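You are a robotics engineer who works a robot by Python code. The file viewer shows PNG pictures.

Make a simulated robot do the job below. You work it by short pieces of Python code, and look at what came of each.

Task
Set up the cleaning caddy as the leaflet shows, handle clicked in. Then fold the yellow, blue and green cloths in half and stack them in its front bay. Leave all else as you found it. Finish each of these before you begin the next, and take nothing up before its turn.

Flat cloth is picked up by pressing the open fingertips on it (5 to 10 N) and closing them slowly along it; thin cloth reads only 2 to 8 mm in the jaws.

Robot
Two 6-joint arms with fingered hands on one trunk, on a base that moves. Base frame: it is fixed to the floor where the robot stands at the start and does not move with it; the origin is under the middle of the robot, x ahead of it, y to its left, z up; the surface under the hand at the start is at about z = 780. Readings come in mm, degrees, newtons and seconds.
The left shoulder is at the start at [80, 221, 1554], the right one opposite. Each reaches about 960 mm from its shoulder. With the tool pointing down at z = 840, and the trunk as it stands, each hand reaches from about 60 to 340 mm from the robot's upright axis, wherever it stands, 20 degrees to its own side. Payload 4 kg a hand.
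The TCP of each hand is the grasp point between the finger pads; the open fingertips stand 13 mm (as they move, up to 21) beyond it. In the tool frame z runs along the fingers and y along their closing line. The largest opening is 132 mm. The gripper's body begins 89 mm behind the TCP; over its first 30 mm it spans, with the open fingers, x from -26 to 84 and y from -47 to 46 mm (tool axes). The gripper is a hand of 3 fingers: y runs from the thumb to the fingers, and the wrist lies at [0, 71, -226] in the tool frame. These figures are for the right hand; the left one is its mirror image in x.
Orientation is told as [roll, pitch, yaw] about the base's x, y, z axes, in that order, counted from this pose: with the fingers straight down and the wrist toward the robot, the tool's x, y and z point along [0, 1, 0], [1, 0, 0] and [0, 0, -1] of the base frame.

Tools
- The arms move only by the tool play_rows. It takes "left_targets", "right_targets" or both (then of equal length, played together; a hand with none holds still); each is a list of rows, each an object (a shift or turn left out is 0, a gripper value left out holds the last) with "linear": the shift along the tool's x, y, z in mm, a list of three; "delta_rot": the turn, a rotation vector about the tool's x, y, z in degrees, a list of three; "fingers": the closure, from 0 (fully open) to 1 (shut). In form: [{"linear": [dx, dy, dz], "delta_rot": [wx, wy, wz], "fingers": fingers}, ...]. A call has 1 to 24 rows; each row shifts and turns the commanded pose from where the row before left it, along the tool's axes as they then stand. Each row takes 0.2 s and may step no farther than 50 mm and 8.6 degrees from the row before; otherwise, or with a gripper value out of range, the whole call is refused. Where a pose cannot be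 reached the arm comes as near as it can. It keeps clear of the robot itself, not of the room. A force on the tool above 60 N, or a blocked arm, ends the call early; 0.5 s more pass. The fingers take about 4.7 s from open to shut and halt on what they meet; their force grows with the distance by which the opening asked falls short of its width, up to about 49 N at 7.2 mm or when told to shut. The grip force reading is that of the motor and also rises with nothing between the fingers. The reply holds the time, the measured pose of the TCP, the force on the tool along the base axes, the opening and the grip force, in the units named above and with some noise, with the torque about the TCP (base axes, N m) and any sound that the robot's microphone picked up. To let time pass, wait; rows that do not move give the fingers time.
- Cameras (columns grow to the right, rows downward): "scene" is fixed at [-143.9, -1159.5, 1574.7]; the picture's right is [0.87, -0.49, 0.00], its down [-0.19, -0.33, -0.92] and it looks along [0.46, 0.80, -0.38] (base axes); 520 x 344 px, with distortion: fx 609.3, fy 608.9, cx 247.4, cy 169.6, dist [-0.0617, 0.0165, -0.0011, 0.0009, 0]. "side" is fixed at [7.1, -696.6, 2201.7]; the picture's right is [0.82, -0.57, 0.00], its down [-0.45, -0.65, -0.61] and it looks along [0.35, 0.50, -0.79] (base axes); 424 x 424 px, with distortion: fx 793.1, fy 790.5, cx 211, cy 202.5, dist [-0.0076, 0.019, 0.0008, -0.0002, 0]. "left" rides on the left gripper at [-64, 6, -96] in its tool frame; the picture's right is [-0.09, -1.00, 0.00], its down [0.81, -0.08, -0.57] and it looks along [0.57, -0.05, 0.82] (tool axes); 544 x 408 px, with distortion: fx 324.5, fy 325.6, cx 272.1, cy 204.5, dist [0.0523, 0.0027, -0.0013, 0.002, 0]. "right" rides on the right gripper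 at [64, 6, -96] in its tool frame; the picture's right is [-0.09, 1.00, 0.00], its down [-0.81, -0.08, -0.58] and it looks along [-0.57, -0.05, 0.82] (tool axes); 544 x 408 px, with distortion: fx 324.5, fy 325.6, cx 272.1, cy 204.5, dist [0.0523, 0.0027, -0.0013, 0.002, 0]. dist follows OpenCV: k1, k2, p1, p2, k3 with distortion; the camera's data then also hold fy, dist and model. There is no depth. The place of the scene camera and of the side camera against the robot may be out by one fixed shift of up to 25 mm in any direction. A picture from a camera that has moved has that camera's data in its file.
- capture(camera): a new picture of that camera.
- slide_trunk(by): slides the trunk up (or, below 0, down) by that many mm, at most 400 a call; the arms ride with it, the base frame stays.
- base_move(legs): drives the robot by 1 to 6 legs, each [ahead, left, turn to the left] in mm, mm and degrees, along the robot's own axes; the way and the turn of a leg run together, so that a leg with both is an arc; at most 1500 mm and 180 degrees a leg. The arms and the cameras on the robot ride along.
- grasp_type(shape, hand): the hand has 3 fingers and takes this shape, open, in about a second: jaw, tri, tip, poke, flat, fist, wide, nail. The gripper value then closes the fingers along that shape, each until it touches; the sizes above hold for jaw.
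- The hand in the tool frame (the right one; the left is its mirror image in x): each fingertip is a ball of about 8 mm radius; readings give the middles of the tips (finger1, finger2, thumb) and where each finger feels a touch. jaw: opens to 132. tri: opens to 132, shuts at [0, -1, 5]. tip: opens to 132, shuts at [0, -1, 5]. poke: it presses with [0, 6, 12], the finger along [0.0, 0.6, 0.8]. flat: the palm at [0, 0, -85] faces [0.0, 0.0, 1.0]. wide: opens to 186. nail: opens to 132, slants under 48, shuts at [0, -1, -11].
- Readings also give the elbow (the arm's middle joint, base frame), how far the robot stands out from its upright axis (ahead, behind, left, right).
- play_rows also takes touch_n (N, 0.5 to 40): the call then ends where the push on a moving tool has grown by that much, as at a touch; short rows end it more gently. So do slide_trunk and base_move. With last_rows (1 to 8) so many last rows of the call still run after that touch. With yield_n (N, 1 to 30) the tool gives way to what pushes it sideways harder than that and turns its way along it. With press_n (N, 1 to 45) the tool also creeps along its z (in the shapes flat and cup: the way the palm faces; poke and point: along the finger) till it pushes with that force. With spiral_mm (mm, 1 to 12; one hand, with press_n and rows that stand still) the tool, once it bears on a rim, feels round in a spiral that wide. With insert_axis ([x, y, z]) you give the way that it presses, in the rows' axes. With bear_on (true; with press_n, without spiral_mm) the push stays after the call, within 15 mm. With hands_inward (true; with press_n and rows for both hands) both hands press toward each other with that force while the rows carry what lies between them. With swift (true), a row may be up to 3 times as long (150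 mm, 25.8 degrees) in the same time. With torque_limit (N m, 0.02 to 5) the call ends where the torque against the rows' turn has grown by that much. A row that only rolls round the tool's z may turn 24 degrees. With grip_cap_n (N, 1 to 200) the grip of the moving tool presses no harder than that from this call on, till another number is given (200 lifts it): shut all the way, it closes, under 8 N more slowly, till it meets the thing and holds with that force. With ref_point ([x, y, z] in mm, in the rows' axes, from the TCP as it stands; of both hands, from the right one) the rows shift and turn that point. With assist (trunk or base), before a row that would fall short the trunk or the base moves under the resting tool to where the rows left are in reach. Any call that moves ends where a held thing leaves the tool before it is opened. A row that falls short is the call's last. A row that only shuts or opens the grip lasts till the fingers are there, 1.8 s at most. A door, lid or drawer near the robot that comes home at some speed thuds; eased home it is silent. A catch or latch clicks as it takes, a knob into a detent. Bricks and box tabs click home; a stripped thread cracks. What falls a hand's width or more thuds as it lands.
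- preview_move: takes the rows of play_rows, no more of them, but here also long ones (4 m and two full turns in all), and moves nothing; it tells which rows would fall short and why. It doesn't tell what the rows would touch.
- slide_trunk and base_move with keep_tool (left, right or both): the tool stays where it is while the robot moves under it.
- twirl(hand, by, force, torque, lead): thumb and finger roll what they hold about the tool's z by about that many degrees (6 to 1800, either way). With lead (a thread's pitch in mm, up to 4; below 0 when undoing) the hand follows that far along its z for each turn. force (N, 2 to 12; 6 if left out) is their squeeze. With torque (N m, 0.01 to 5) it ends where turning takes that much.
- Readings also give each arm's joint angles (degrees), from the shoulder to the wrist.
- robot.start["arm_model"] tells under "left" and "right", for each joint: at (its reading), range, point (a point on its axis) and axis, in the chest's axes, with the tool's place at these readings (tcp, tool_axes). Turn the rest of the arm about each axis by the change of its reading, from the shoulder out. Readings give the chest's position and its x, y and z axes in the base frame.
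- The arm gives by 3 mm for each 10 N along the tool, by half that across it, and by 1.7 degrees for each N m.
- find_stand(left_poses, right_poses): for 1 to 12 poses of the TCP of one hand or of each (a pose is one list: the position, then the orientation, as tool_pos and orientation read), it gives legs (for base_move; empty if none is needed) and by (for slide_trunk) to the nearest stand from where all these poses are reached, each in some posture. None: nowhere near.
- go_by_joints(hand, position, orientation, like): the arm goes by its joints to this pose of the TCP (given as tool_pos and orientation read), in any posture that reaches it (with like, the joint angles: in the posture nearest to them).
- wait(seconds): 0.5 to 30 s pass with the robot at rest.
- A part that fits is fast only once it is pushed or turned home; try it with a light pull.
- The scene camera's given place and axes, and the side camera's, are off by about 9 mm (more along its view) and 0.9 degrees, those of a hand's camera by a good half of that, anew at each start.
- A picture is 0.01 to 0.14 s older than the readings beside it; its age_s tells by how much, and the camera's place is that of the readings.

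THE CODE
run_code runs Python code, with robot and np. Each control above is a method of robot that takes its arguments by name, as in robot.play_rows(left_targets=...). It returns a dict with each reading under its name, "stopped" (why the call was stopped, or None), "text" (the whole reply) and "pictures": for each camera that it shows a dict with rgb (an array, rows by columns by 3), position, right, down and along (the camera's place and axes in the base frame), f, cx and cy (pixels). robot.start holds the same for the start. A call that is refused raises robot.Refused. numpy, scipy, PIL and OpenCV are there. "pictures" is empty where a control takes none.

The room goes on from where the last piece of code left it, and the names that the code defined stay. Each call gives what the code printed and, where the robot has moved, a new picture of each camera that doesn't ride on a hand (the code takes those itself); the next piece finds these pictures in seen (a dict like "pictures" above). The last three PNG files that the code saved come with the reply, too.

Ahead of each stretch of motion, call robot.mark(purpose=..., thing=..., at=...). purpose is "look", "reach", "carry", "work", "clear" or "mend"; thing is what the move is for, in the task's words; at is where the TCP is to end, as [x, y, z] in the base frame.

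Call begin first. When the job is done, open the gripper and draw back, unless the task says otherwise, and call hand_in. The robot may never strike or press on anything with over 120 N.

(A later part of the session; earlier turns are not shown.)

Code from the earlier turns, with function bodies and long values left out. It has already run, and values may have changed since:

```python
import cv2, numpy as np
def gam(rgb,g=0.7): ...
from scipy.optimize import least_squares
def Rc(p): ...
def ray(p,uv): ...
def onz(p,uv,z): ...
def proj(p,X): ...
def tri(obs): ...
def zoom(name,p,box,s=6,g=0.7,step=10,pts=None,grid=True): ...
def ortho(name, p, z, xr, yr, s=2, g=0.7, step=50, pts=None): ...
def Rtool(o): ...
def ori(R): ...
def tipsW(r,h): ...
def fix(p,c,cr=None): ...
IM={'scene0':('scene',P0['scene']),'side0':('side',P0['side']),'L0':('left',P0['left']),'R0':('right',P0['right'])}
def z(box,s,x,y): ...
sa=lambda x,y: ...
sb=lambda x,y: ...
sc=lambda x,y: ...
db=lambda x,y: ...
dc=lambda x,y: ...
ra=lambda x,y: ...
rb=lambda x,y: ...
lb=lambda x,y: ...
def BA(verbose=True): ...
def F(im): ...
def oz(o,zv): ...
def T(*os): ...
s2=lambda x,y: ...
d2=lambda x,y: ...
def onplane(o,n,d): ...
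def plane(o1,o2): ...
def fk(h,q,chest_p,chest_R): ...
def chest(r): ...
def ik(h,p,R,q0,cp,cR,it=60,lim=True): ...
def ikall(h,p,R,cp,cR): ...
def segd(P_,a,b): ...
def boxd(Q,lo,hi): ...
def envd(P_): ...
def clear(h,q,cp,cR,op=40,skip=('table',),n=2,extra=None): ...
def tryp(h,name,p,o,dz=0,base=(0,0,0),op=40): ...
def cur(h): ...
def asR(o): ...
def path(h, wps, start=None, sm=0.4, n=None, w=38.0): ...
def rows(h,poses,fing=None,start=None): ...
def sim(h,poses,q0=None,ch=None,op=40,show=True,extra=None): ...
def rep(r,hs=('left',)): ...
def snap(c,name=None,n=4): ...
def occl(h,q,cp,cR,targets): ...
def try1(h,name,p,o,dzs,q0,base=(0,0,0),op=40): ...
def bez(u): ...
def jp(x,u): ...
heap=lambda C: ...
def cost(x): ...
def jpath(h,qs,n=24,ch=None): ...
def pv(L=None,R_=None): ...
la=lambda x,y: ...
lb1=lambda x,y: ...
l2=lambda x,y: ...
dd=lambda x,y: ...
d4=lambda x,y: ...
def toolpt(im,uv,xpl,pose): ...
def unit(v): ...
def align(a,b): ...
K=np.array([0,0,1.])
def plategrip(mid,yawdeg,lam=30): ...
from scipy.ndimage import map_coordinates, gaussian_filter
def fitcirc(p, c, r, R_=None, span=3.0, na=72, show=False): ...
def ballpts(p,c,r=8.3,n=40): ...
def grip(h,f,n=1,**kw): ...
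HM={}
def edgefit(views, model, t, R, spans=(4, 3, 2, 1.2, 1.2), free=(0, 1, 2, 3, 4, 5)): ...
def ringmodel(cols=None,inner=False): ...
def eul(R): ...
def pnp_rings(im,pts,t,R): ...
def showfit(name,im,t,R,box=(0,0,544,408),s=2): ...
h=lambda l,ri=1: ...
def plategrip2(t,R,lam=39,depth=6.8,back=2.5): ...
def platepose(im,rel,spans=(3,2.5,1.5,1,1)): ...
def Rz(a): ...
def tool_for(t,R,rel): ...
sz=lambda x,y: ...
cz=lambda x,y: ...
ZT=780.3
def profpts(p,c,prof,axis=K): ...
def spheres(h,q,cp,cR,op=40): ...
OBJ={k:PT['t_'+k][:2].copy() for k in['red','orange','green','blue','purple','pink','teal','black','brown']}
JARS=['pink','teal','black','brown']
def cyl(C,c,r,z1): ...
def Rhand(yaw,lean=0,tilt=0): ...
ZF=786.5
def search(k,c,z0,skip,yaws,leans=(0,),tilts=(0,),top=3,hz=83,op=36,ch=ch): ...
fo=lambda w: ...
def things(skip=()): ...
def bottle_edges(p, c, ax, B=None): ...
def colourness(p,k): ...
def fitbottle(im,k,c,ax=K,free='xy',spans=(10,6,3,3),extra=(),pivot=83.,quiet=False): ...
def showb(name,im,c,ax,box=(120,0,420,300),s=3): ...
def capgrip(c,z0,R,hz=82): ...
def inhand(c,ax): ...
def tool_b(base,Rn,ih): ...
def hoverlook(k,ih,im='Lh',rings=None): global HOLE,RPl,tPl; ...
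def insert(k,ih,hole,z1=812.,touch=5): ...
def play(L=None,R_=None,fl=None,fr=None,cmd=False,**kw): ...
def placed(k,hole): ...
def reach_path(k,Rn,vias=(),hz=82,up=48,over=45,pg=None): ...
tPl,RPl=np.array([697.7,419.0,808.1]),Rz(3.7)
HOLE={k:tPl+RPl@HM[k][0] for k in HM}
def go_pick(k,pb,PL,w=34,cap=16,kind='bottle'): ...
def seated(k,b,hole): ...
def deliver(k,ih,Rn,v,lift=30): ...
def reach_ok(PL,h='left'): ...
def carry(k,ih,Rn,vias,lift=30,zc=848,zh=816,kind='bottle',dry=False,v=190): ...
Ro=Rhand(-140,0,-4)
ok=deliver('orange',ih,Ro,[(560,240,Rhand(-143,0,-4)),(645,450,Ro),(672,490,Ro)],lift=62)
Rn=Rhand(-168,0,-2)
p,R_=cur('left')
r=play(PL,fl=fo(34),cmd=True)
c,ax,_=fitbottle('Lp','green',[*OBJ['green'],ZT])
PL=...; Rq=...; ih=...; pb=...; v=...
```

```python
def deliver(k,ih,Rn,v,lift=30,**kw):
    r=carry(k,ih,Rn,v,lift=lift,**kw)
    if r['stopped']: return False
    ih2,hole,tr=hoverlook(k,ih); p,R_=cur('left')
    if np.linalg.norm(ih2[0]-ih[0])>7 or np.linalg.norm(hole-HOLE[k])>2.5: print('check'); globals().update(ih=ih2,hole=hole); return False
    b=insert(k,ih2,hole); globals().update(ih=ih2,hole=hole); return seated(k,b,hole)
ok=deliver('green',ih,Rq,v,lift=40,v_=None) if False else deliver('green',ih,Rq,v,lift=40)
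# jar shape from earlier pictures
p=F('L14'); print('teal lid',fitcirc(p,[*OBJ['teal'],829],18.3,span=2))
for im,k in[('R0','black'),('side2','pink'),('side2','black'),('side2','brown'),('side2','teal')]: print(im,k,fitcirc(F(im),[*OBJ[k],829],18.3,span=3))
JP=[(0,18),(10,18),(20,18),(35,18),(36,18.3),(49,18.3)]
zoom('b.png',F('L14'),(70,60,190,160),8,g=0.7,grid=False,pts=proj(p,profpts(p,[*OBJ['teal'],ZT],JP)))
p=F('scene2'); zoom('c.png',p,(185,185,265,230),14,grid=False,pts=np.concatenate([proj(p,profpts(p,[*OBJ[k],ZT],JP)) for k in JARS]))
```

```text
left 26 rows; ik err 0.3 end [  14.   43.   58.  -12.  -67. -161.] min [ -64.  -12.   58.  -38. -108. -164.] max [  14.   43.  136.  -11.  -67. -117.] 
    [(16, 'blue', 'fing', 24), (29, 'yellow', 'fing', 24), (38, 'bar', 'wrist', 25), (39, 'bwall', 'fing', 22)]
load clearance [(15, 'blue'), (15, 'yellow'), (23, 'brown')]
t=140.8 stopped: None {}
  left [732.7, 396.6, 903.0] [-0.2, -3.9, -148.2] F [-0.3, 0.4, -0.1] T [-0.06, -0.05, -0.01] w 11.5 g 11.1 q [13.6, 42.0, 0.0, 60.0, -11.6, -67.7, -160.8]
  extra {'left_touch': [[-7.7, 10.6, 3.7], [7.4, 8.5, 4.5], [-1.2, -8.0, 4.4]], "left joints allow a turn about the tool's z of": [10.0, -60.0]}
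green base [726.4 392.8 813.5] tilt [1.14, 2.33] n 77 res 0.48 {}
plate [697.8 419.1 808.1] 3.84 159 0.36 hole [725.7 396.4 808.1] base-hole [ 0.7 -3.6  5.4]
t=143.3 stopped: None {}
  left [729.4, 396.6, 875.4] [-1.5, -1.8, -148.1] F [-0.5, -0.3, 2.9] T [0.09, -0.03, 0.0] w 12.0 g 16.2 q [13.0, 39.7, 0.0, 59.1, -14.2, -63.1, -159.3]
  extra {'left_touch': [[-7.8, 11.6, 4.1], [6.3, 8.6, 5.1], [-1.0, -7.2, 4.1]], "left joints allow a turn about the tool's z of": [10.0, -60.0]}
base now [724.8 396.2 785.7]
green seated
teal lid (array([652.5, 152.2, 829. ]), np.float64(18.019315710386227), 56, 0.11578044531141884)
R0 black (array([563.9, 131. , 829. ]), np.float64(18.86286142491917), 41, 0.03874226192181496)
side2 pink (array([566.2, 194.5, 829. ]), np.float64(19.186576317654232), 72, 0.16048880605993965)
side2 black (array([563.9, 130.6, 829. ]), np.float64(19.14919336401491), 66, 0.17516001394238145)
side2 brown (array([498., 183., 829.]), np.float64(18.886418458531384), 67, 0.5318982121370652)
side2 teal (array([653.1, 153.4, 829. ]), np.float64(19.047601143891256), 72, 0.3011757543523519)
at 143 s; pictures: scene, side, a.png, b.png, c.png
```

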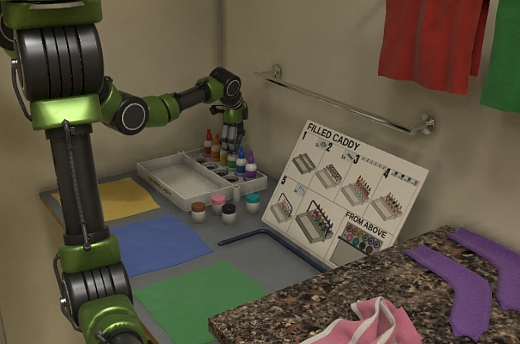

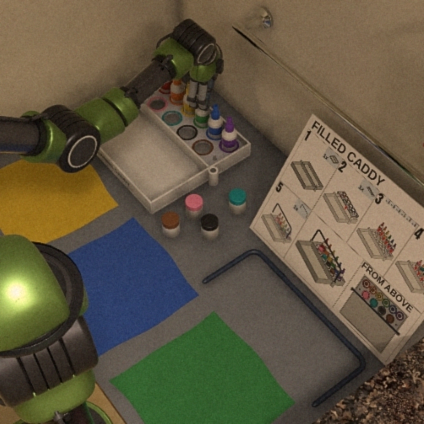

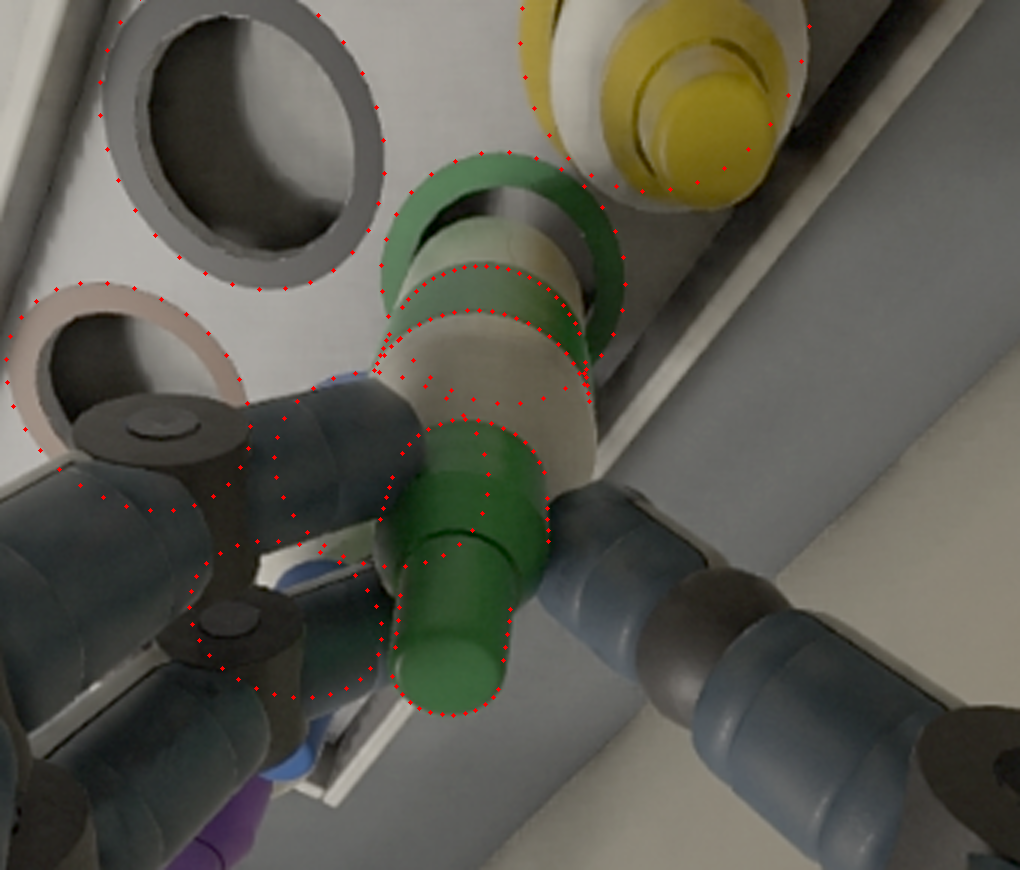

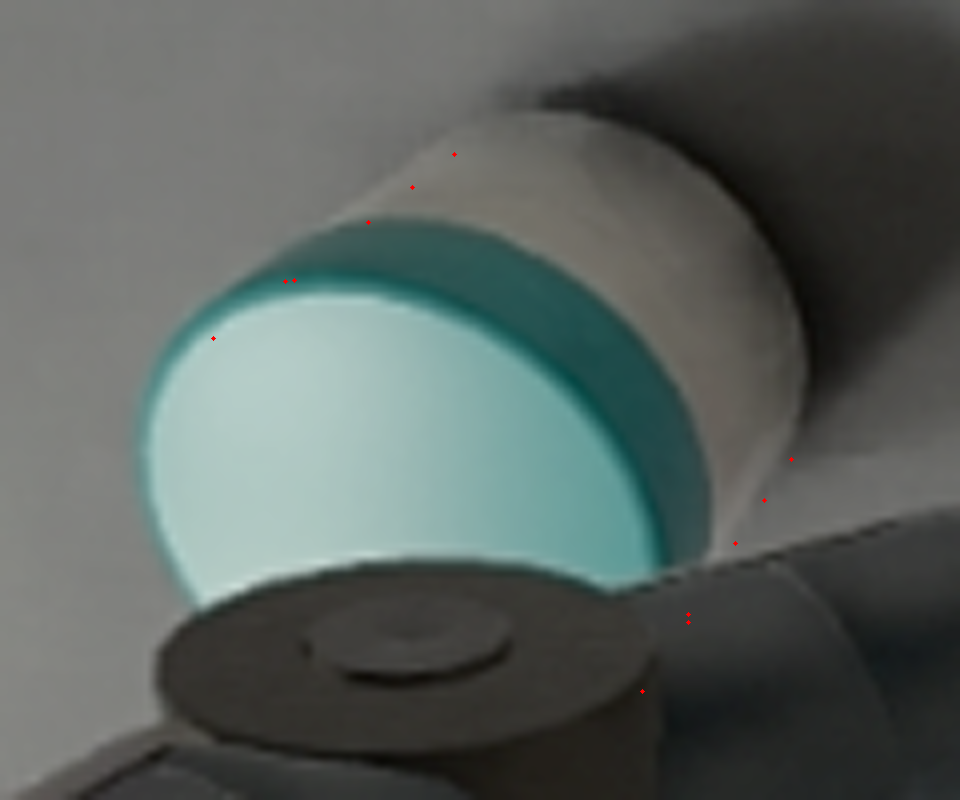

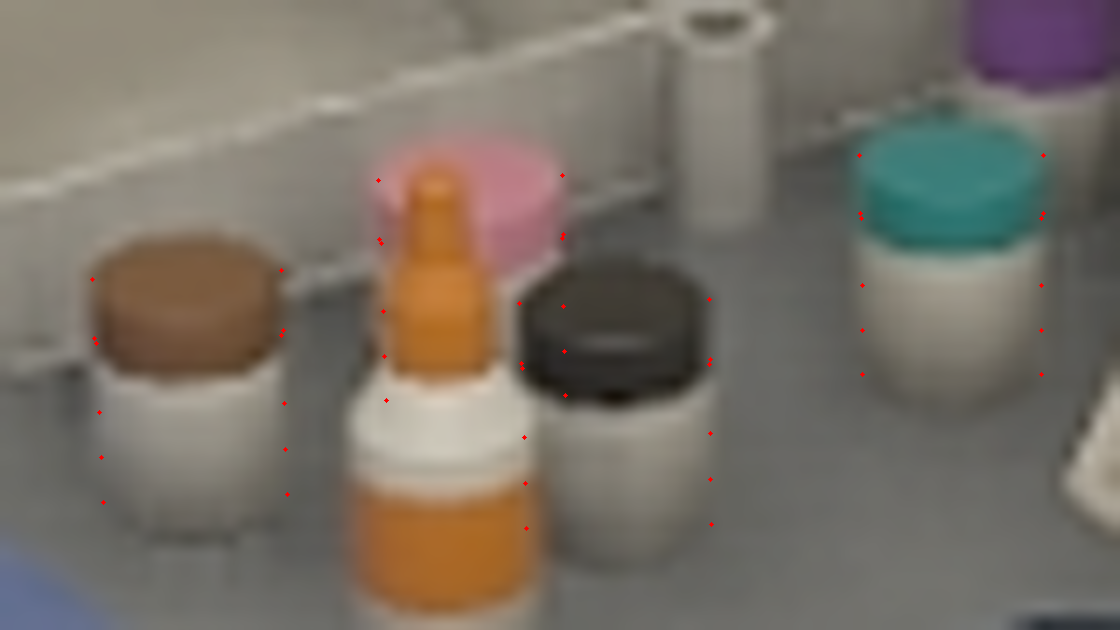

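```python
OBJ.update(teal=np.array([652.7,152.6]),black=np.array([563.9,130.8]),pink=np.array([566.,194.2]),brown=np.array([498.,183.]))
JM=dict(top=48.7,rt=18.4,hl=36.,rl=18.9,rb=16.3,hb=0.)
def jar_edges(p,c,ax,B):
    E=[]
    def arc(hh,r,a0,a1,n):
        q=c+ax*hh; v=p['position']-q; f=unit(v-ax*(v@ax)); s=np.cross(ax,f)
        for a in np.radians(np.linspace(a0,a1,n)):
            rad=f*np.cos(a)+s*np.sin(a); E.append((q+r*rad,np.cross(ax,rad),rad))
    arc(B['top'],B['rt'],100,260,31); arc(B['hl'],B['rl'],-60,60,25); arc(B['hb'],B['rb'],-50,50,25)
    return [np.array(a) for a in zip(*E)]
def fitjar(im,c,ax=K,free='xy',spans=(7,4,3,3),extra=()):
    p=F(im); img=gam(p['rgb'],0.6).astype(float); c=np.array(c,float); ax=unit(ax); B=dict(JM); pivot=43.
    for span in spans:
        X,Tn,O=jar_edges(p,c,ax,B); uv=proj(p,X); d=proj(p,X+0.2*Tn)-uv; d/=np.linalg.norm(d,axis=1)[:,None]; n=np.c_[-d[:,1],d[:,0]]
        rs=np.linspace(-span,span,41); Q=uv[:,None]+n[:,None]*rs[None,:,None]
        v=np.stack([map_coordinates(img[...,k],[Q[...,1],Q[...,0]],order=3,mode='nearest') for k in range(3)],-1)
        g=np.linalg.norm(gaussian_filter(np.gradient(v,axis=1),(0,10/span,0)),axis=2); j=g.argmax(1)
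        ok=(j>0)&(j<40)&(np.ptp(v,axis=1).max(1)>8)&(uv[:,0]>2)&(uv[:,0]<img.shape[1]-3)&(uv[:,1]>2)&(uv[:,1]<img.shape[0]-3); tgt=Q[np.arange(len(j)),j]
        def un(x):
            D=dict(zip(list(free)+list(extra),x)); a2=unit(ax+[D.get('a',0)/57.3,D.get('b',0)/57.3,0]); B2={kk:B[kk]+D.get(kk,0) for kk in B}
            return c+ax*pivot+[D.get('x',0),D.get('y',0),D.get('z',0)]-a2*pivot,a2,B2
        def res(x):
            c2,a2,B2=un(x); return np.r_[((proj(p,jar_edges(p,c2,a2,B2)[0])-tgt)*n).sum(1)[ok],0.05*x]
        s=least_squares(res,np.zeros(len(free)+len(extra)),loss='cauchy',f_scale=max(0.5,span/5)); c,ax,B=un(s.x)
    print('jar base',c,'tilt',(ax[:2]*57.3).round(2).tolist(),'n',ok.sum(),'res %.2f'%np.median(np.abs(s.fun)),{e:round(float(B[e]),1) for e in extra})
    return c,ax,B
def showj(name,im,c,ax,B=None,box=(120,0,420,300),s=2):
    p=F(im); zoom(name,p,box,s,g=0.6,grid=False,pts=proj(p,jar_edges(p,c,ax,B or JM)[0]))
def lidgrip(c,z0,R,hz=43.5): return np.array([c[0],c[1],z0+hz])-R@np.array([0,2.8,4.3])
Rn=Rhand(-115,0,-2); pb=lidgrip(OBJ['brown'],ZT,Rn); p,R_=cur('left')
PL=[(p,R_)]*3+path('left',[(p+[0,0,48],R_,110),((620,310,925),Rhand(-135,0,-2),190),(pb+[0,0,45],Rn,170)])
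sim('left',PL[5:],op=46,extra=things())
robot.mark(purpose='reach',thing='brown jar',at=pb.round().tolist())
r=play(PL,fl=[fo(32)]*6+[fo(50)]*(len(PL)-6),cmd=True)
snap('left','Lj',4); c,ax,B=fitjar('Lj',[*OBJ['brown'],ZT],extra=('hl','rb','rt')); showj('a.png','Lj',c,ax,B,box=(170,20,350,200),s=5)
```

```text
left 12 rows; ik err 0.1 end [ -13.    6.  109.  -38. -103. -115.] min [ -13.    6.   64.  -38. -103. -160.] max [  13.   40.  109.  -14.  -69. -115.] 
    [(8, 'green', 'fing', 1), (17, 'blue', 'fing', 0), (30, 'yellow', 'fing', 0), (31, 'brown', 'fing', 11)]
t=147.0 stopped: None {}
  left [498.9, 185.1, 873.5] [0.1, -1.9, -114.9] F [0.3, 0.2, -0.1] T [-0.02, 0.04, 0.01] w 49.6 g 0.2 q [-13.2, 6.1, 0.0, 110.1, -38.4, -103.5, -115.2]
  extra {"left joints allow a turn about the tool's z of": [60.0, -20.0]}
jar base [497.8 181.8 780.3] tilt [0.0, 0.0] n 78 res 0.15 {'hl': 35.7, 'rb': 17.7, 'rt': 18.7}
at 147 s; pictures: scene, side, a.png
```

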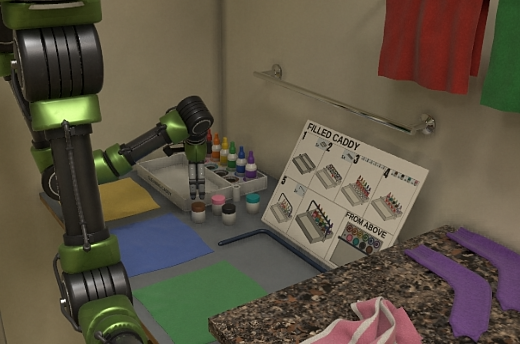

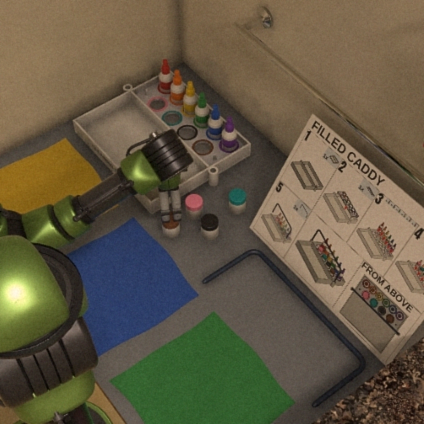

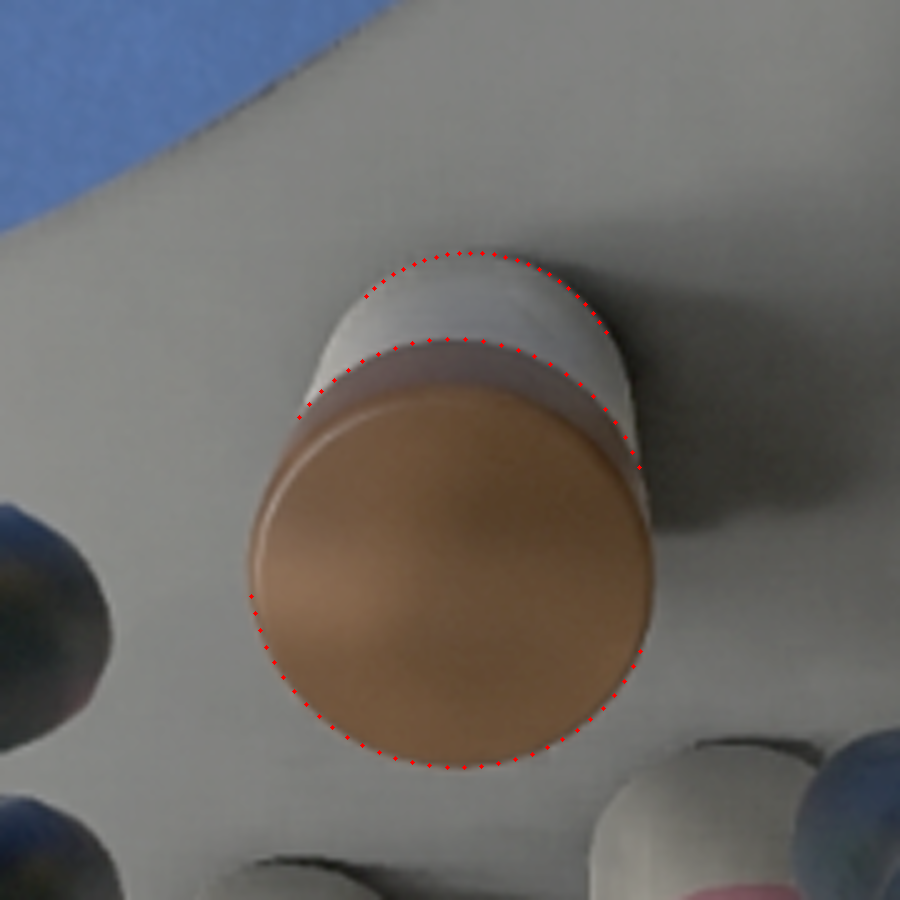

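```python
JM.update(hl=35.7,rb=17.7,rt=18.7); OBJ['brown']=c[:2]
def pickjar(k,pb,PL,fl,cmd=True):
    robot.mark(purpose='reach',thing=k+' jar',at=pb.round().tolist())
    r=play(PL,fl=fl,cmd=cmd)
    if r['stopped']: return None
    snap('left','Lj',3); c,ax,_=fitjar('Lj',[*OBJ[k],ZT]); p,R_=cur('left'); e=R_.T@(c+43.5*K-p)-[0,2.8,4.3]; print('lid off by (tool)',e)
    if np.linalg.norm(e[:2])>3: showj('b.png','Lj',c,ax); return None
    r=grip('left',1.0,grip_cap_n=16)
    snap('left','Lj',3); c,ax,_=fitjar('Lj',c,free='xyab',spans=(9,6,3,3)); showj('b.png','Lj',c,ax)
    return inhand(c,ax)
def hoverjar(k,ih,im='Lh'):
    snap('left',im,4); p,R_=cur('left')
    c,ax,_=fitjar(im,p+R_@ih[0],R_@ih[1],free='xyab',spans=(5,4,3,3))
    t,R,n,e=edgefit([(F(im),1)],ringmodel(),tPl,RPl,spans=(2.5,1.5,1),free=(0,1,5)); hole=t+R@HM[k][0]
    print('plate',t,eul(R)[2],n,round(e,2),'hole',hole,'base-hole',c-hole)
    pp=F(im); X=np.concatenate([m[0] for m in ringmodel(JARS)])[::2]@R.T+t
    zoom('a.png',pp,(100,0,440,290),3,g=0.6,grid=False,pts=np.r_[proj(pp,jar_edges(pp,c,ax,JM)[0]),proj(pp,X)])
    return inhand(c,ax),hole
Rj=Rhand(-87,0,-2)
pb=lidgrip(OBJ['brown'],ZT,Rn)
ih=pickjar('brown',pb,path('left',[(pb,Rn,55)]),fo(50),cmd=False)
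if ih is not None:
    PL=carry('brown',ih,Rj,[(610,285,Rhand(-98,0,-2))],lift=60,dry=True,kind='jar',zc=842)
    if reach_ok(PL):
        r=carry('brown',ih,Rj,[(610,285,Rhand(-98,0,-2))],lift=60,kind='jar',zc=842); ih,hole=hoverjar('brown',ih)
```

```text
t=148.8 stopped: None {}
  left [499.0, 184.2, 828.3] [-0.2, -2.0, -114.9] F [-0.2, -0.2, 0.6] T [0.03, -0.04, -0.01] w 49.6 g 0.0 q [-13.3, 4.4, 0.0, 104.3, -37.5, -97.9, -110.6]
  extra {"left joints allow a turn about the tool's z of": [60.0, -30.0]}
jar base [497.7 182.6 780.3] tilt [0.0, 0.0] n 79 res 0.31 {}
lid off by (tool) [-0.5 -0.9  0.3]
t=150.7 stopped: None {}
  left [498.9, 184.3, 828.1] [-0.2, -2.0, -114.9] F [0.0, -0.1, 0.5] T [0.02, -0.01, -0.01] w 30.3 g 13.3 q [-13.3, 4.4, 0.0, 104.3, -37.5, -97.9, -110.6]
  extra {'left_mean force': [-0.34, -0.23, 0.62], 'left_touch': [[-7.5, 17.3, 5.3], [9.1, 18.3, 4.5], [0.2, -16.0, 3.4]], 'right_mean force': [0.57, 0.35, -0.32], "left joints allow a turn about the tool's z of": [60.0, -30.0]}
  tips [[-11.5, 23.3, 5.5], [12.3, 24.3, 4.5], [0.4, -22.0, 3.8]]
jar base [497.2 182.3 780.3] tilt [0.44, -1.34] n 81 res 0.15 {}
left 16 rows; ik err 0.3 end [  5.  38.  61. -37. -95. -96.] min [ -13.    5.   61.  -38. -104. -116.] max [  5.  38. 109. -37. -95. -96.] 
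    [(18, 'purple', 'fing', 15), (26, 'blue', 'fing', 14), (26, 'caddy', 'fing', 15), (30, 'pink', 'fing', 0)]
load clearance [(18, 'pink'), (21, 'blue'), (28, 'purple')]
preview: every row is in reach
left 16 rows; ik err 0.3 end [  5.  38.  61. -37. -95. -96.] min [ -13.    5.   61.  -38. -104. -116.] max [  5.  38. 109. -37. -95. -96.] 
    [(18, 'purple', 'fing', 15), (26, 'blue', 'fing', 14), (26, 'caddy', 'fing', 15), (30, 'pink', 'fing', 0)]
load clearance [(18, 'pink'), (21, 'blue'), (28, 'purple')]
t=154.3 stopped: None {}
  left [678.0, 330.5, 863.5] [0.8, -3.3, -87.3] F [-0.1, -0.1, 0.0] T [0.01, -0.04, -0.01] w 29.7 g 15.9 q [5.1, 36.6, 0.0, 62.8, -36.7, -95.5, -97.0]
  extra {'left_touch': [[-8.5, 17.4, 5.3], [9.1, 19.1, 5.2], [-0.2, -16.1, 3.3]], "left joints allow a turn about the tool's z of": [70.0, -70.0]}
jar base [678.3 326.7 815.8] tilt [0.36, 1.04] n 78 res 0.30 {}
plate [698.2 418.7 808.1] 3.85 219 0.34 hole [678.6 327.2 808.1] base-hole [-0.3 -0.5  7.7]
at 154 s; pictures: scene, side, b.png, a.png
```

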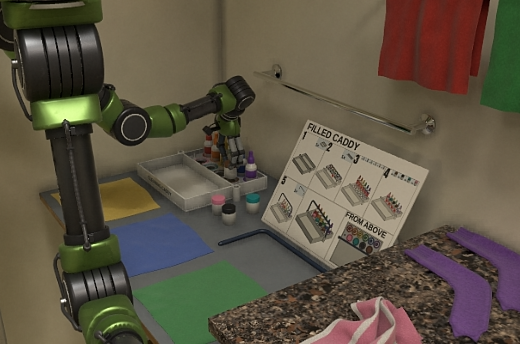

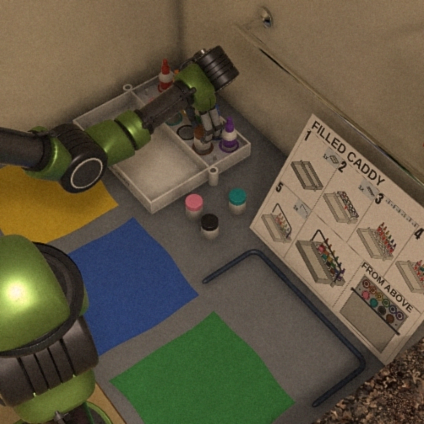

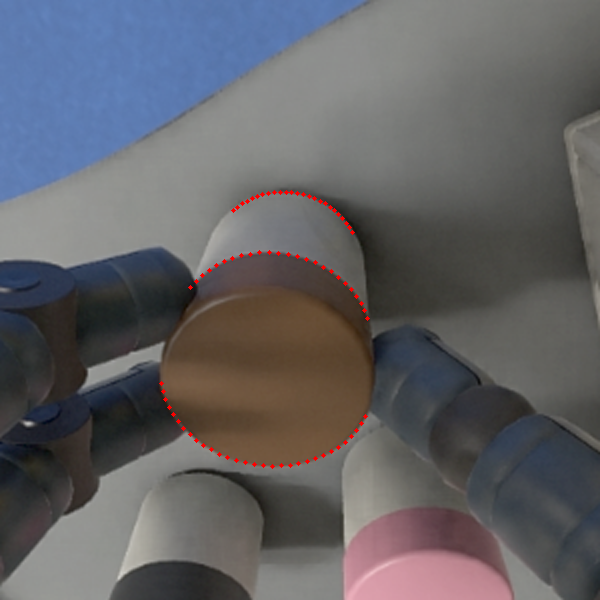

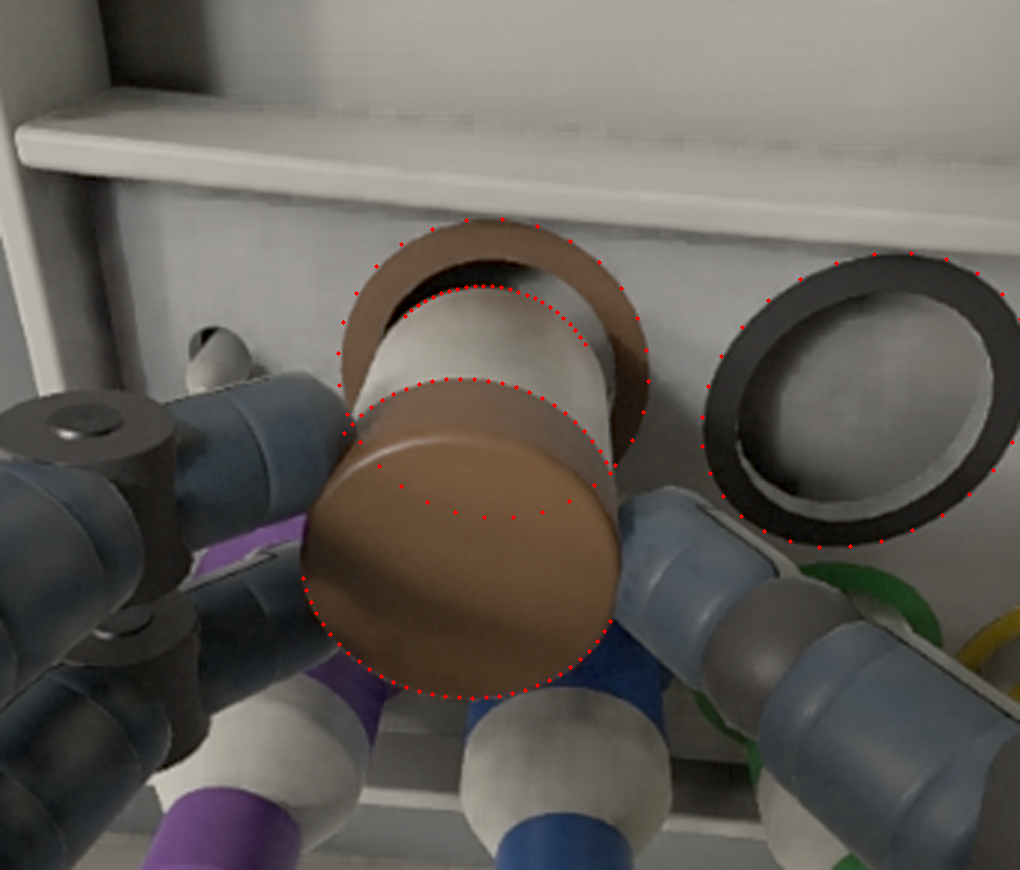

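```python
for k in('black','pink'): print(k,fitjar('Lj',[*OBJ[k],ZT])[0][:2]-OBJ[k])
def next_jar(k,Rn,vias_out,vias_in):
    p,R_=cur('left'); pb=lidgrip(OBJ[k],ZT,Rn)
    PL=[(p,R_)]*2+path('left',[(p+[0,0,28],R_,90),(p+[-35,0,40],R_,120)]+vias_out+[(pb+[0,0,35],Rn,170),(pb,Rn,60)])
    sim('left',PL[4:],op=48,extra=things([k]))
    ih=pickjar(k,pb,PL,[fo(43)]*6+[fo(50)]*(len(PL)-6))
    if ih is None: return None
    r=carry(k,ih,Rj,vias_in,lift=58,kind='jar',zc=848)
    return hoverjar(k,ih)
b=insert('brown',ih,hole)
if seated('brown',b,hole):
    out=next_jar('black',Rhand(-140,0,-2),[((600,230,885),Rhand(-120,0,-2),170)],[(600,270,Rhand(-110,0,-2)),(645,375,Rj)])
```

```text
jar base [563.8 130.4 780.3] tilt [0.0, 0.0] n 80 res 0.31 {}
black [-0.1 -0.4]
jar base [565.7 193.5 780.3] tilt [0.0, 0.0] n 66 res 0.54 {}
pink [-0.3 -0.7]
t=156.6 stopped: None {}
  left [678.3, 330.5, 833.5] [1.3, -2.3, -87.4] F [-0.8, -0.2, 3.2] T [-0.04, -0.05, -0.03] w 29.8 g 15.9 q [4.7, 36.2, 0.0, 58.3, -37.5, -91.2, -93.5]
  extra {'left_touch': [[-9.2, 18.6, 6.0], [8.8, 19.8, 4.7], [0.1, -15.9, 3.5]], "left joints allow a turn about the tool's z of": [70.0, -50.0]}
base now [679.  327.6 785.7]
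brown seated
left 14 rows; ik err 0.2 end [ -16.   13.   94.  -31.  -84. -127.] min [ -16.   13.   65.  -38.  -98. -129.] max [  5.  35.  97. -31. -84. -97.] 
    [(17, 'brown', 'fing', 0), (19, 'pink', 'fing', 12), (24, 'teal', 'fing', 13), (25, 'caddy', 'fing', 0)]
t=160.7 stopped: None {}
  left [566.1, 132.8, 827.6] [-0.1, -2.0, -139.9] F [-0.2, -0.3, 0.4] T [0.05, -0.02, 0.0] w 49.6 g 0.1 q [-16.2, 12.2, 0.0, 94.4, -31.0, -84.1, -126.7]
  extra {"left joints allow a turn about the tool's z of": [40.0, -50.0]}
jar base [563.3 130.3 780.3] tilt [0.0, 0.0] n 81 res 0.15 {}
lid off by (tool) [ 0.1  0.9 -0.4]
t=162.3 stopped: None {}
  left [566.0, 132.3, 827.3] [-0.1, -2.0, -139.9] F [-0.2, -0.1, 0.9] T [0.0, -0.01, -0.01] w 31.2 g 12.0 q [-16.3, 12.2, 0.0, 94.3, -31.0, -84.1, -126.6]
  extra {'left_mean force': [-0.17, 0.03, 0.65], 'left_touch': [[-8.3, 18.2, 4.7], [9.5, 17.9, 4.9], [-0.8, -17.5, 3.6]], 'right_mean force': [0.56, 0.48, -0.32], "left joints allow a turn about the tool's z of": [40.0, -50.0]}
  tips [[-11.8, 22.8, 5.0], [11.9, 22.3, 4.8], [0.0, -24.4, 2.8]]
jar base [564.6 130.9 780.3] tilt [-1.08, -0.39] n 78 res 0.16 {}
left 17 rows; ik err 0.3 end [  11.   40.   57.  -36.  -91. -101.] min [ -16.   13.   57.  -37.  -99. -130.] max [  11.   40.  100.  -31.  -84. -101.] 
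    [(20, 'green', 'fing', 15), (21, 'blue', 'fing', 15), (21, 'pink', 'fing', 0), (25, 'caddy', 'fing', 16)]
load clearance [(13, 'pink'), (18, 'green'), (24, 'brown')]
t=166.1 stopped: None {}
  left [674.3, 390.8, 864.1] [-0.8, -3.0, -87.2] F [0.5, 0.1, -0.2] T [-0.02, 0.08, -0.01] w 30.9 g 16.0 q [10.6, 38.8, 0.0, 59.1, -36.7, -92.2, -101.4]
  extra {'left_touch': [[-9.7, 17.8, 4.5], [8.5, 17.1, 5.6], [-0.4, -17.0, 4.7]], "left joints allow a turn about the tool's z of": [70.0, -50.0]}
jar base [673.3 388.4 817.2] tilt [1.14, 0.6] n 78 res 0.17 {}
plate [698.6 419.2 808.1] 3.91 224 0.44 hole [675.  387.5 808.1] base-hole [-1.6  0.9  9.1]
at 166 s; pictures: scene, side, b.png, a.png
```

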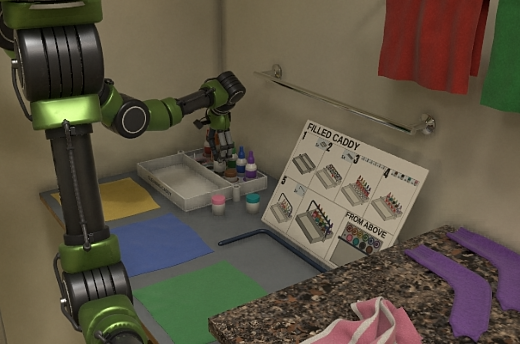

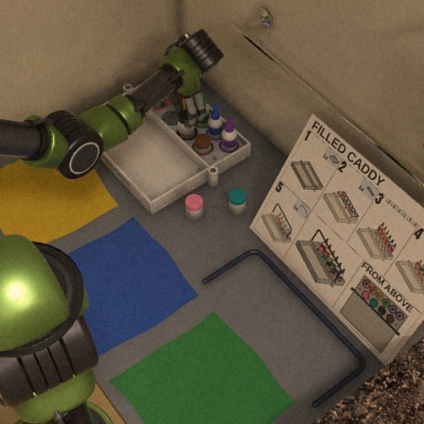

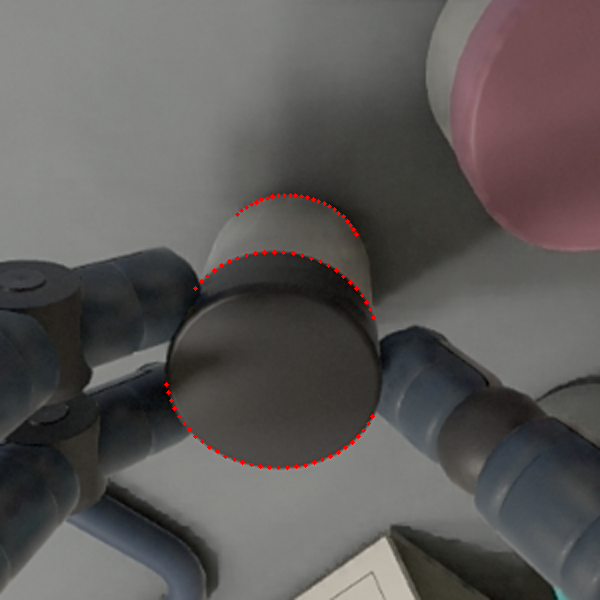

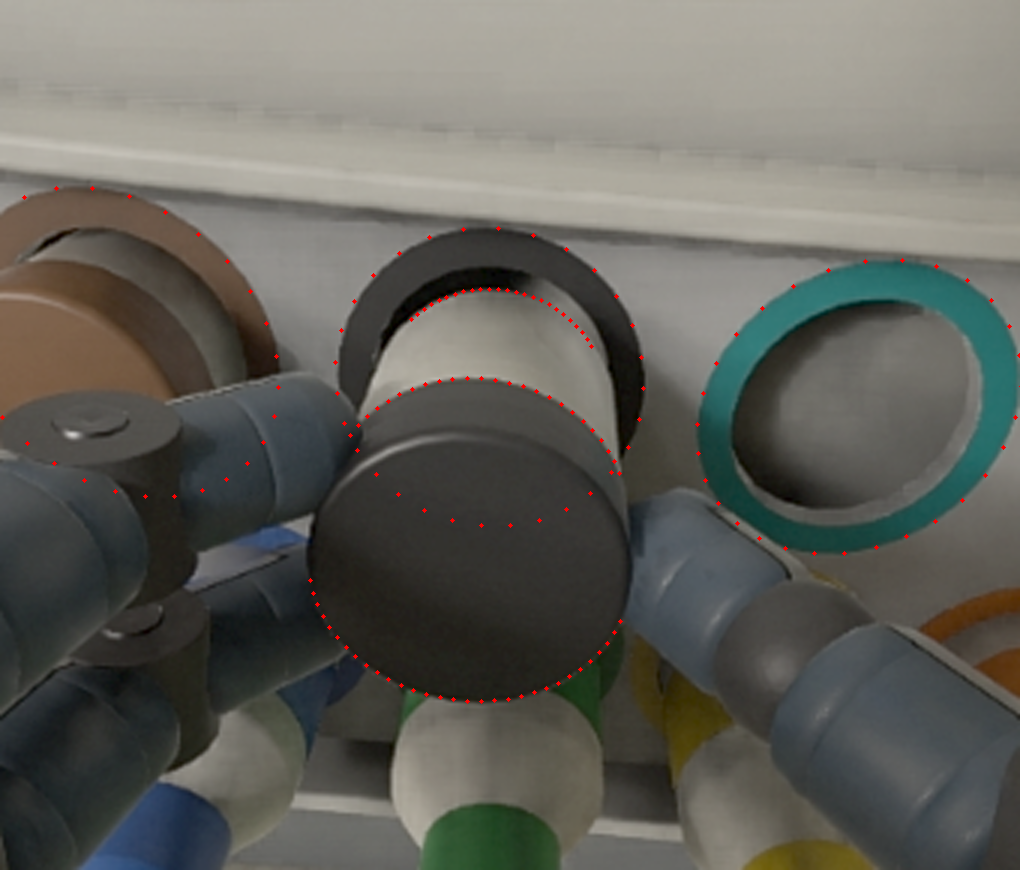

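```python
ih,hole=out
b=insert('black',ih,hole)
if seated('black',b,hole):
    out=next_jar('teal',Rhand(-115,0,-2),[((635,260,885),Rhand(-100,0,-2),170)],[(625,270,Rhand(-100,0,-2),853),(635,430,Rj,853)])
```

```text
t=168.5 stopped: None {}
  left [675.4, 389.5, 832.4] [0.6, -2.5, -87.3] F [0.1, -0.1, 2.3] T [0.04, 0.02, 0.01] w 31.0 g 16.1 q [10.4, 37.9, 0.0, 55.2, -37.0, -87.3, -97.5]
  extra {'left_touch': [[-8.8, 18.2, 5.7], [9.4, 17.7, 4.7], [-0.2, -17.0, 4.2]], "left joints allow a turn about the tool's z of": [70.0, -40.0]}
base now [675.6 387.6 785.4]
black seated
left 14 rows; ik err 0.2 end [ -12.   30.   68.  -37.  -88. -105.] min [ -12.   28.   62.  -38.  -99. -108.] max [  11.   37.   79.  -37.  -88. -101.] 
    [(15, 'black', 'fing', 0), (15, 'brown', 'fing', 0), (16, 'leaflet', 'fing', 13), (23, 'caddy', 'fing', 0)]
t=172.6 stopped: None {}
  left [655.5, 155.2, 827.5] [0.4, -2.1, -114.8] F [-0.1, 0.0, 0.4] T [0.0, -0.02, 0.0] w 50.1 g 0.1 q [-12.4, 29.1, 0.0, 69.3, -36.8, -88.8, -104.5]
  extra {"left joints allow a turn about the tool's z of": [60.0, -60.0]}
jar base [652.5 153.6 780.3] tilt [0.0, 0.0] n 79 res 0.16 {}
lid off by (tool) [-2.1 -0.2 -0.5]
t=174.0 stopped: None {}
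  left [655.5, 155.3, 827.3] [0.4, -2.1, -114.8] F [0.0, 0.1, 0.1] T [-0.03, -0.01, 0.0] w 30.0 g 15.9 q [-12.4, 29.1, 0.0, 69.3, -36.8, -88.8, -104.5]
  extra {'left_mean force': [0.01, -0.02, 0.35], 'left_touch': [[-10.3, 17.7, 4.9], [8.2, 16.7, 5.8], [0.0, -16.4, 4.0]], 'right_mean force': [0.51, 0.44, -0.32], "left joints allow a turn about the tool's z of": [60.0, -60.0]}
  tips [[-11.9, 23.2, 4.9], [11.5, 21.4, 5.1], [-0.8, -22.7, 2.5]]
jar base [653.4 154.7 780.3] tilt [-0.64, -0.46] n 80 res 0.16 {}
left 18 rows; ik err 0.3 end [  16.   42.   53.  -36.  -86. -104.] min [ -12.   28.   53.  -37. -101. -111.] max [  16.   42.   83.  -36.  -86. -104.] 
    [(14, 'yellow', 'fing', 17), (21, 'leaflet', 'fing', 0), (22, 'green', 'fing', 17), (26, 'black', 'fing', 17)]
load clearance [(19, 'yellow'), (24, 'black'), (29, 'brown')]
t=178.3 stopped: None {}
  left [671.8, 449.6, 864.4] [0.0, -2.4, -87.2] F [-0.1, -0.1, -0.1] T [0.0, -0.01, -0.01] w 30.1 g 16.4 q [15.8, 40.4, 0.0, 56.1, -36.5, -87.3, -104.2]
  extra {'left_touch': [[-10.5, 18.4, 4.7], [9.0, 16.2, 4.8], [-0.1, -18.3, 4.0]], "left joints allow a turn about the tool's z of": [60.0, -40.0]}
jar base [669.9 448.1 817.4] tilt [0.31, 0.32] n 78 res 0.15 {}
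plate [698.6 419.6 808.1] 3.76 192 0.27 hole [671.  447.8 808.1] base-hole [-1.2  0.3  9.3]
at 178 s; pictures: scene, side, b.png, a.png
```

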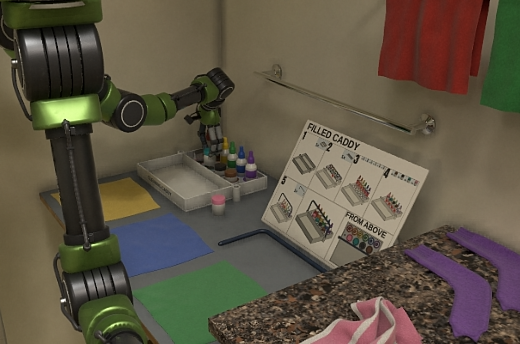

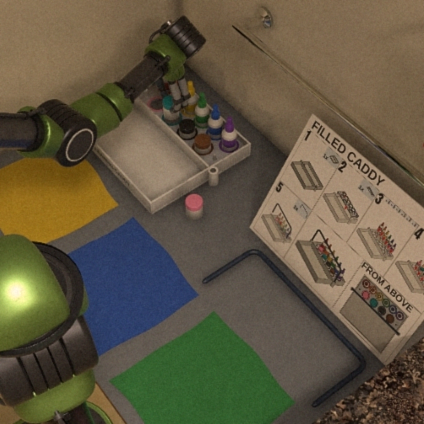

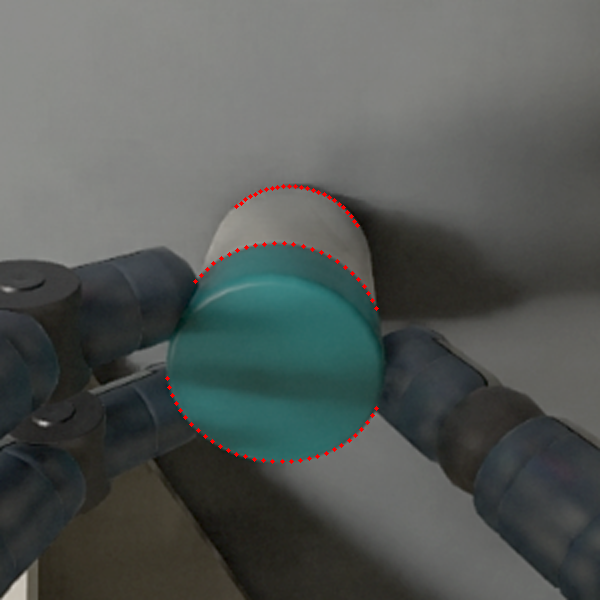

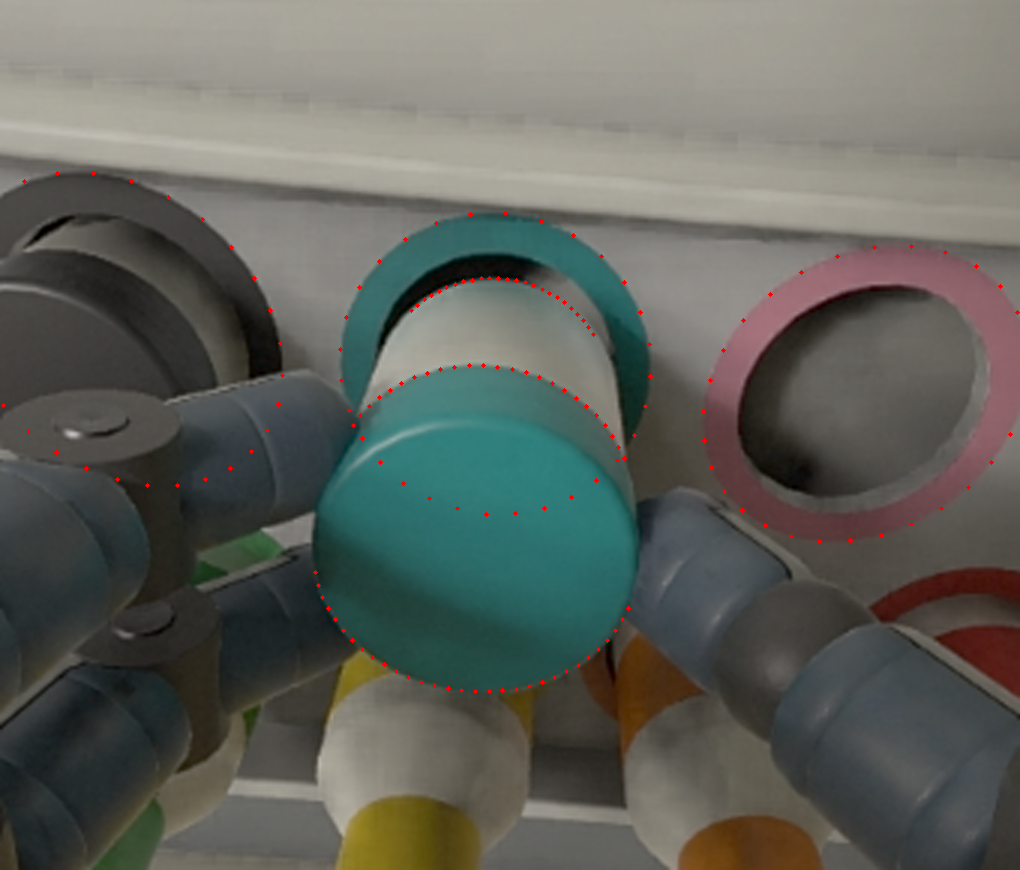

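```python
ih,hole=out
b=insert('teal',ih,hole)
if seated('teal',b,hole):
    OBJ['pink']=np.array([565.7,193.6])
    out=next_jar('pink',Rhand(-115,0,-2),[((600,300,880),Rhand(-103,0,-2),170)],[(595,340,Rhand(-102,0,-2),848),(630,490,Rj,848)])
    IM['Lpink']=IM['Lh']
```

```text
t=180.6 stopped: None {}
  left [673.3, 449.0, 832.7] [0.6, -2.2, -87.2] F [-0.6, -0.3, 2.6] T [0.01, -0.01, 0.0] w 30.1 g 15.9 q [15.7, 40.5, 0.0, 50.6, -36.9, -82.5, -100.5]
  extra {'left_touch': [[-10.3, 17.2, 5.1], [9.1, 16.6, 5.0], [-0.3, -18.2, 4.2]], "left joints allow a turn about the tool's z of": [60.0, -30.0]}
base now [671.8 447.7 785.7]
teal seated
left 14 rows; ik err 0.2 end [ -10.   14.   91.  -36.  -93. -112.] min [ -10.   14.   58.  -37.  -98. -115.] max [  16.   39.   95.  -36.  -87. -105.] 
    [(10, 'caddy', 'fing', 13), (17, 'black', 'fing', 0), (17, 'teal', 'fing', 0), (27, 'green', 'fing', 0)]
t=184.6 stopped: None {}
  left [567.9, 194.5, 829.1] [-0.1, -2.3, -114.5] F [0.2, 0.2, 0.7] T [-0.05, 0.03, 0.0] w 50.5 g 0.0 q [-10.0, 14.3, 0.0, 91.8, -36.4, -94.2, -111.1]
  extra {"left joints allow a turn about the tool's z of": [60.0, -30.0]}
jar base [565.5 193.8 780.3] tilt [0.0, 0.0] n 80 res 0.30 {}
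lid off by (tool) [-1.9 -1.4  1.1]
t=186.1 stopped: None {}
  left [567.9, 194.7, 829.1] [-0.1, -2.3, -114.5] F [0.2, -0.2, 0.4] T [0.03, 0.01, 0.0] w 30.4 g 11.1 q [-10.0, 14.3, 0.0, 91.8, -36.4, -94.2, -111.2]
  extra {'left_mean force': [-0.04, -0.09, 0.47], 'left_touch': [[-9.6, 18.1, 4.6], [9.1, 16.4, 5.2], [-0.7, -18.3, 4.2]], 'right_mean force': [0.5, 0.46, -0.27], "left joints allow a turn about the tool's z of": [60.0, -30.0]}
  tips [[-11.8, 22.9, 5.1], [12.1, 22.4, 5.3], [0.8, -24.0, 4.1]]
jar base [566.6 194.  780.3] tilt [-0.93, -0.24] n 80 res 0.23 {}
left 18 rows; ik err 0.3 end [  21.   46.   45.  -36.  -81. -106.] min [ -10.   15.   45.  -37. -100. -119.] max [  21.   46.   97.  -35.  -81. -106.] 
    [(13, 'orange', 'fing', 17), (24, 'caddy', 'fing', 0), (26, 'red', 'fing', 17), (26, 'teal', 'fing', 17)]
load clearance [(21, 'orange'), (24, 'teal'), (28, 'red')]
t=190.6 stopped: None {}
  left [668.9, 509.6, 865.4] [-0.5, -2.8, -87.5] F [-0.3, 0.1, 0.3] T [-0.04, -0.07, -0.01] w 30.1 g 15.9 q [21.2, 44.7, 0.0, 48.7, -35.5, -81.8, -107.3]
  extra {'left_touch': [[-9.6, 18.0, 5.0], [9.0, 16.4, 4.8], [-1.1, -18.4, 3.9]], "left joints allow a turn about the tool's z of": [60.0, -30.0]}
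jar base [667.9 508.2 816.6] tilt [-0.54, -0.15] n 78 res 0.29 {}
plate [698.4 419.3 808.1] 3.67 127 0.25 hole [667.  507.5 808.1] base-hole [0.9 0.8 8.5]
at 191 s; pictures: scene, side, b.png, a.png
```

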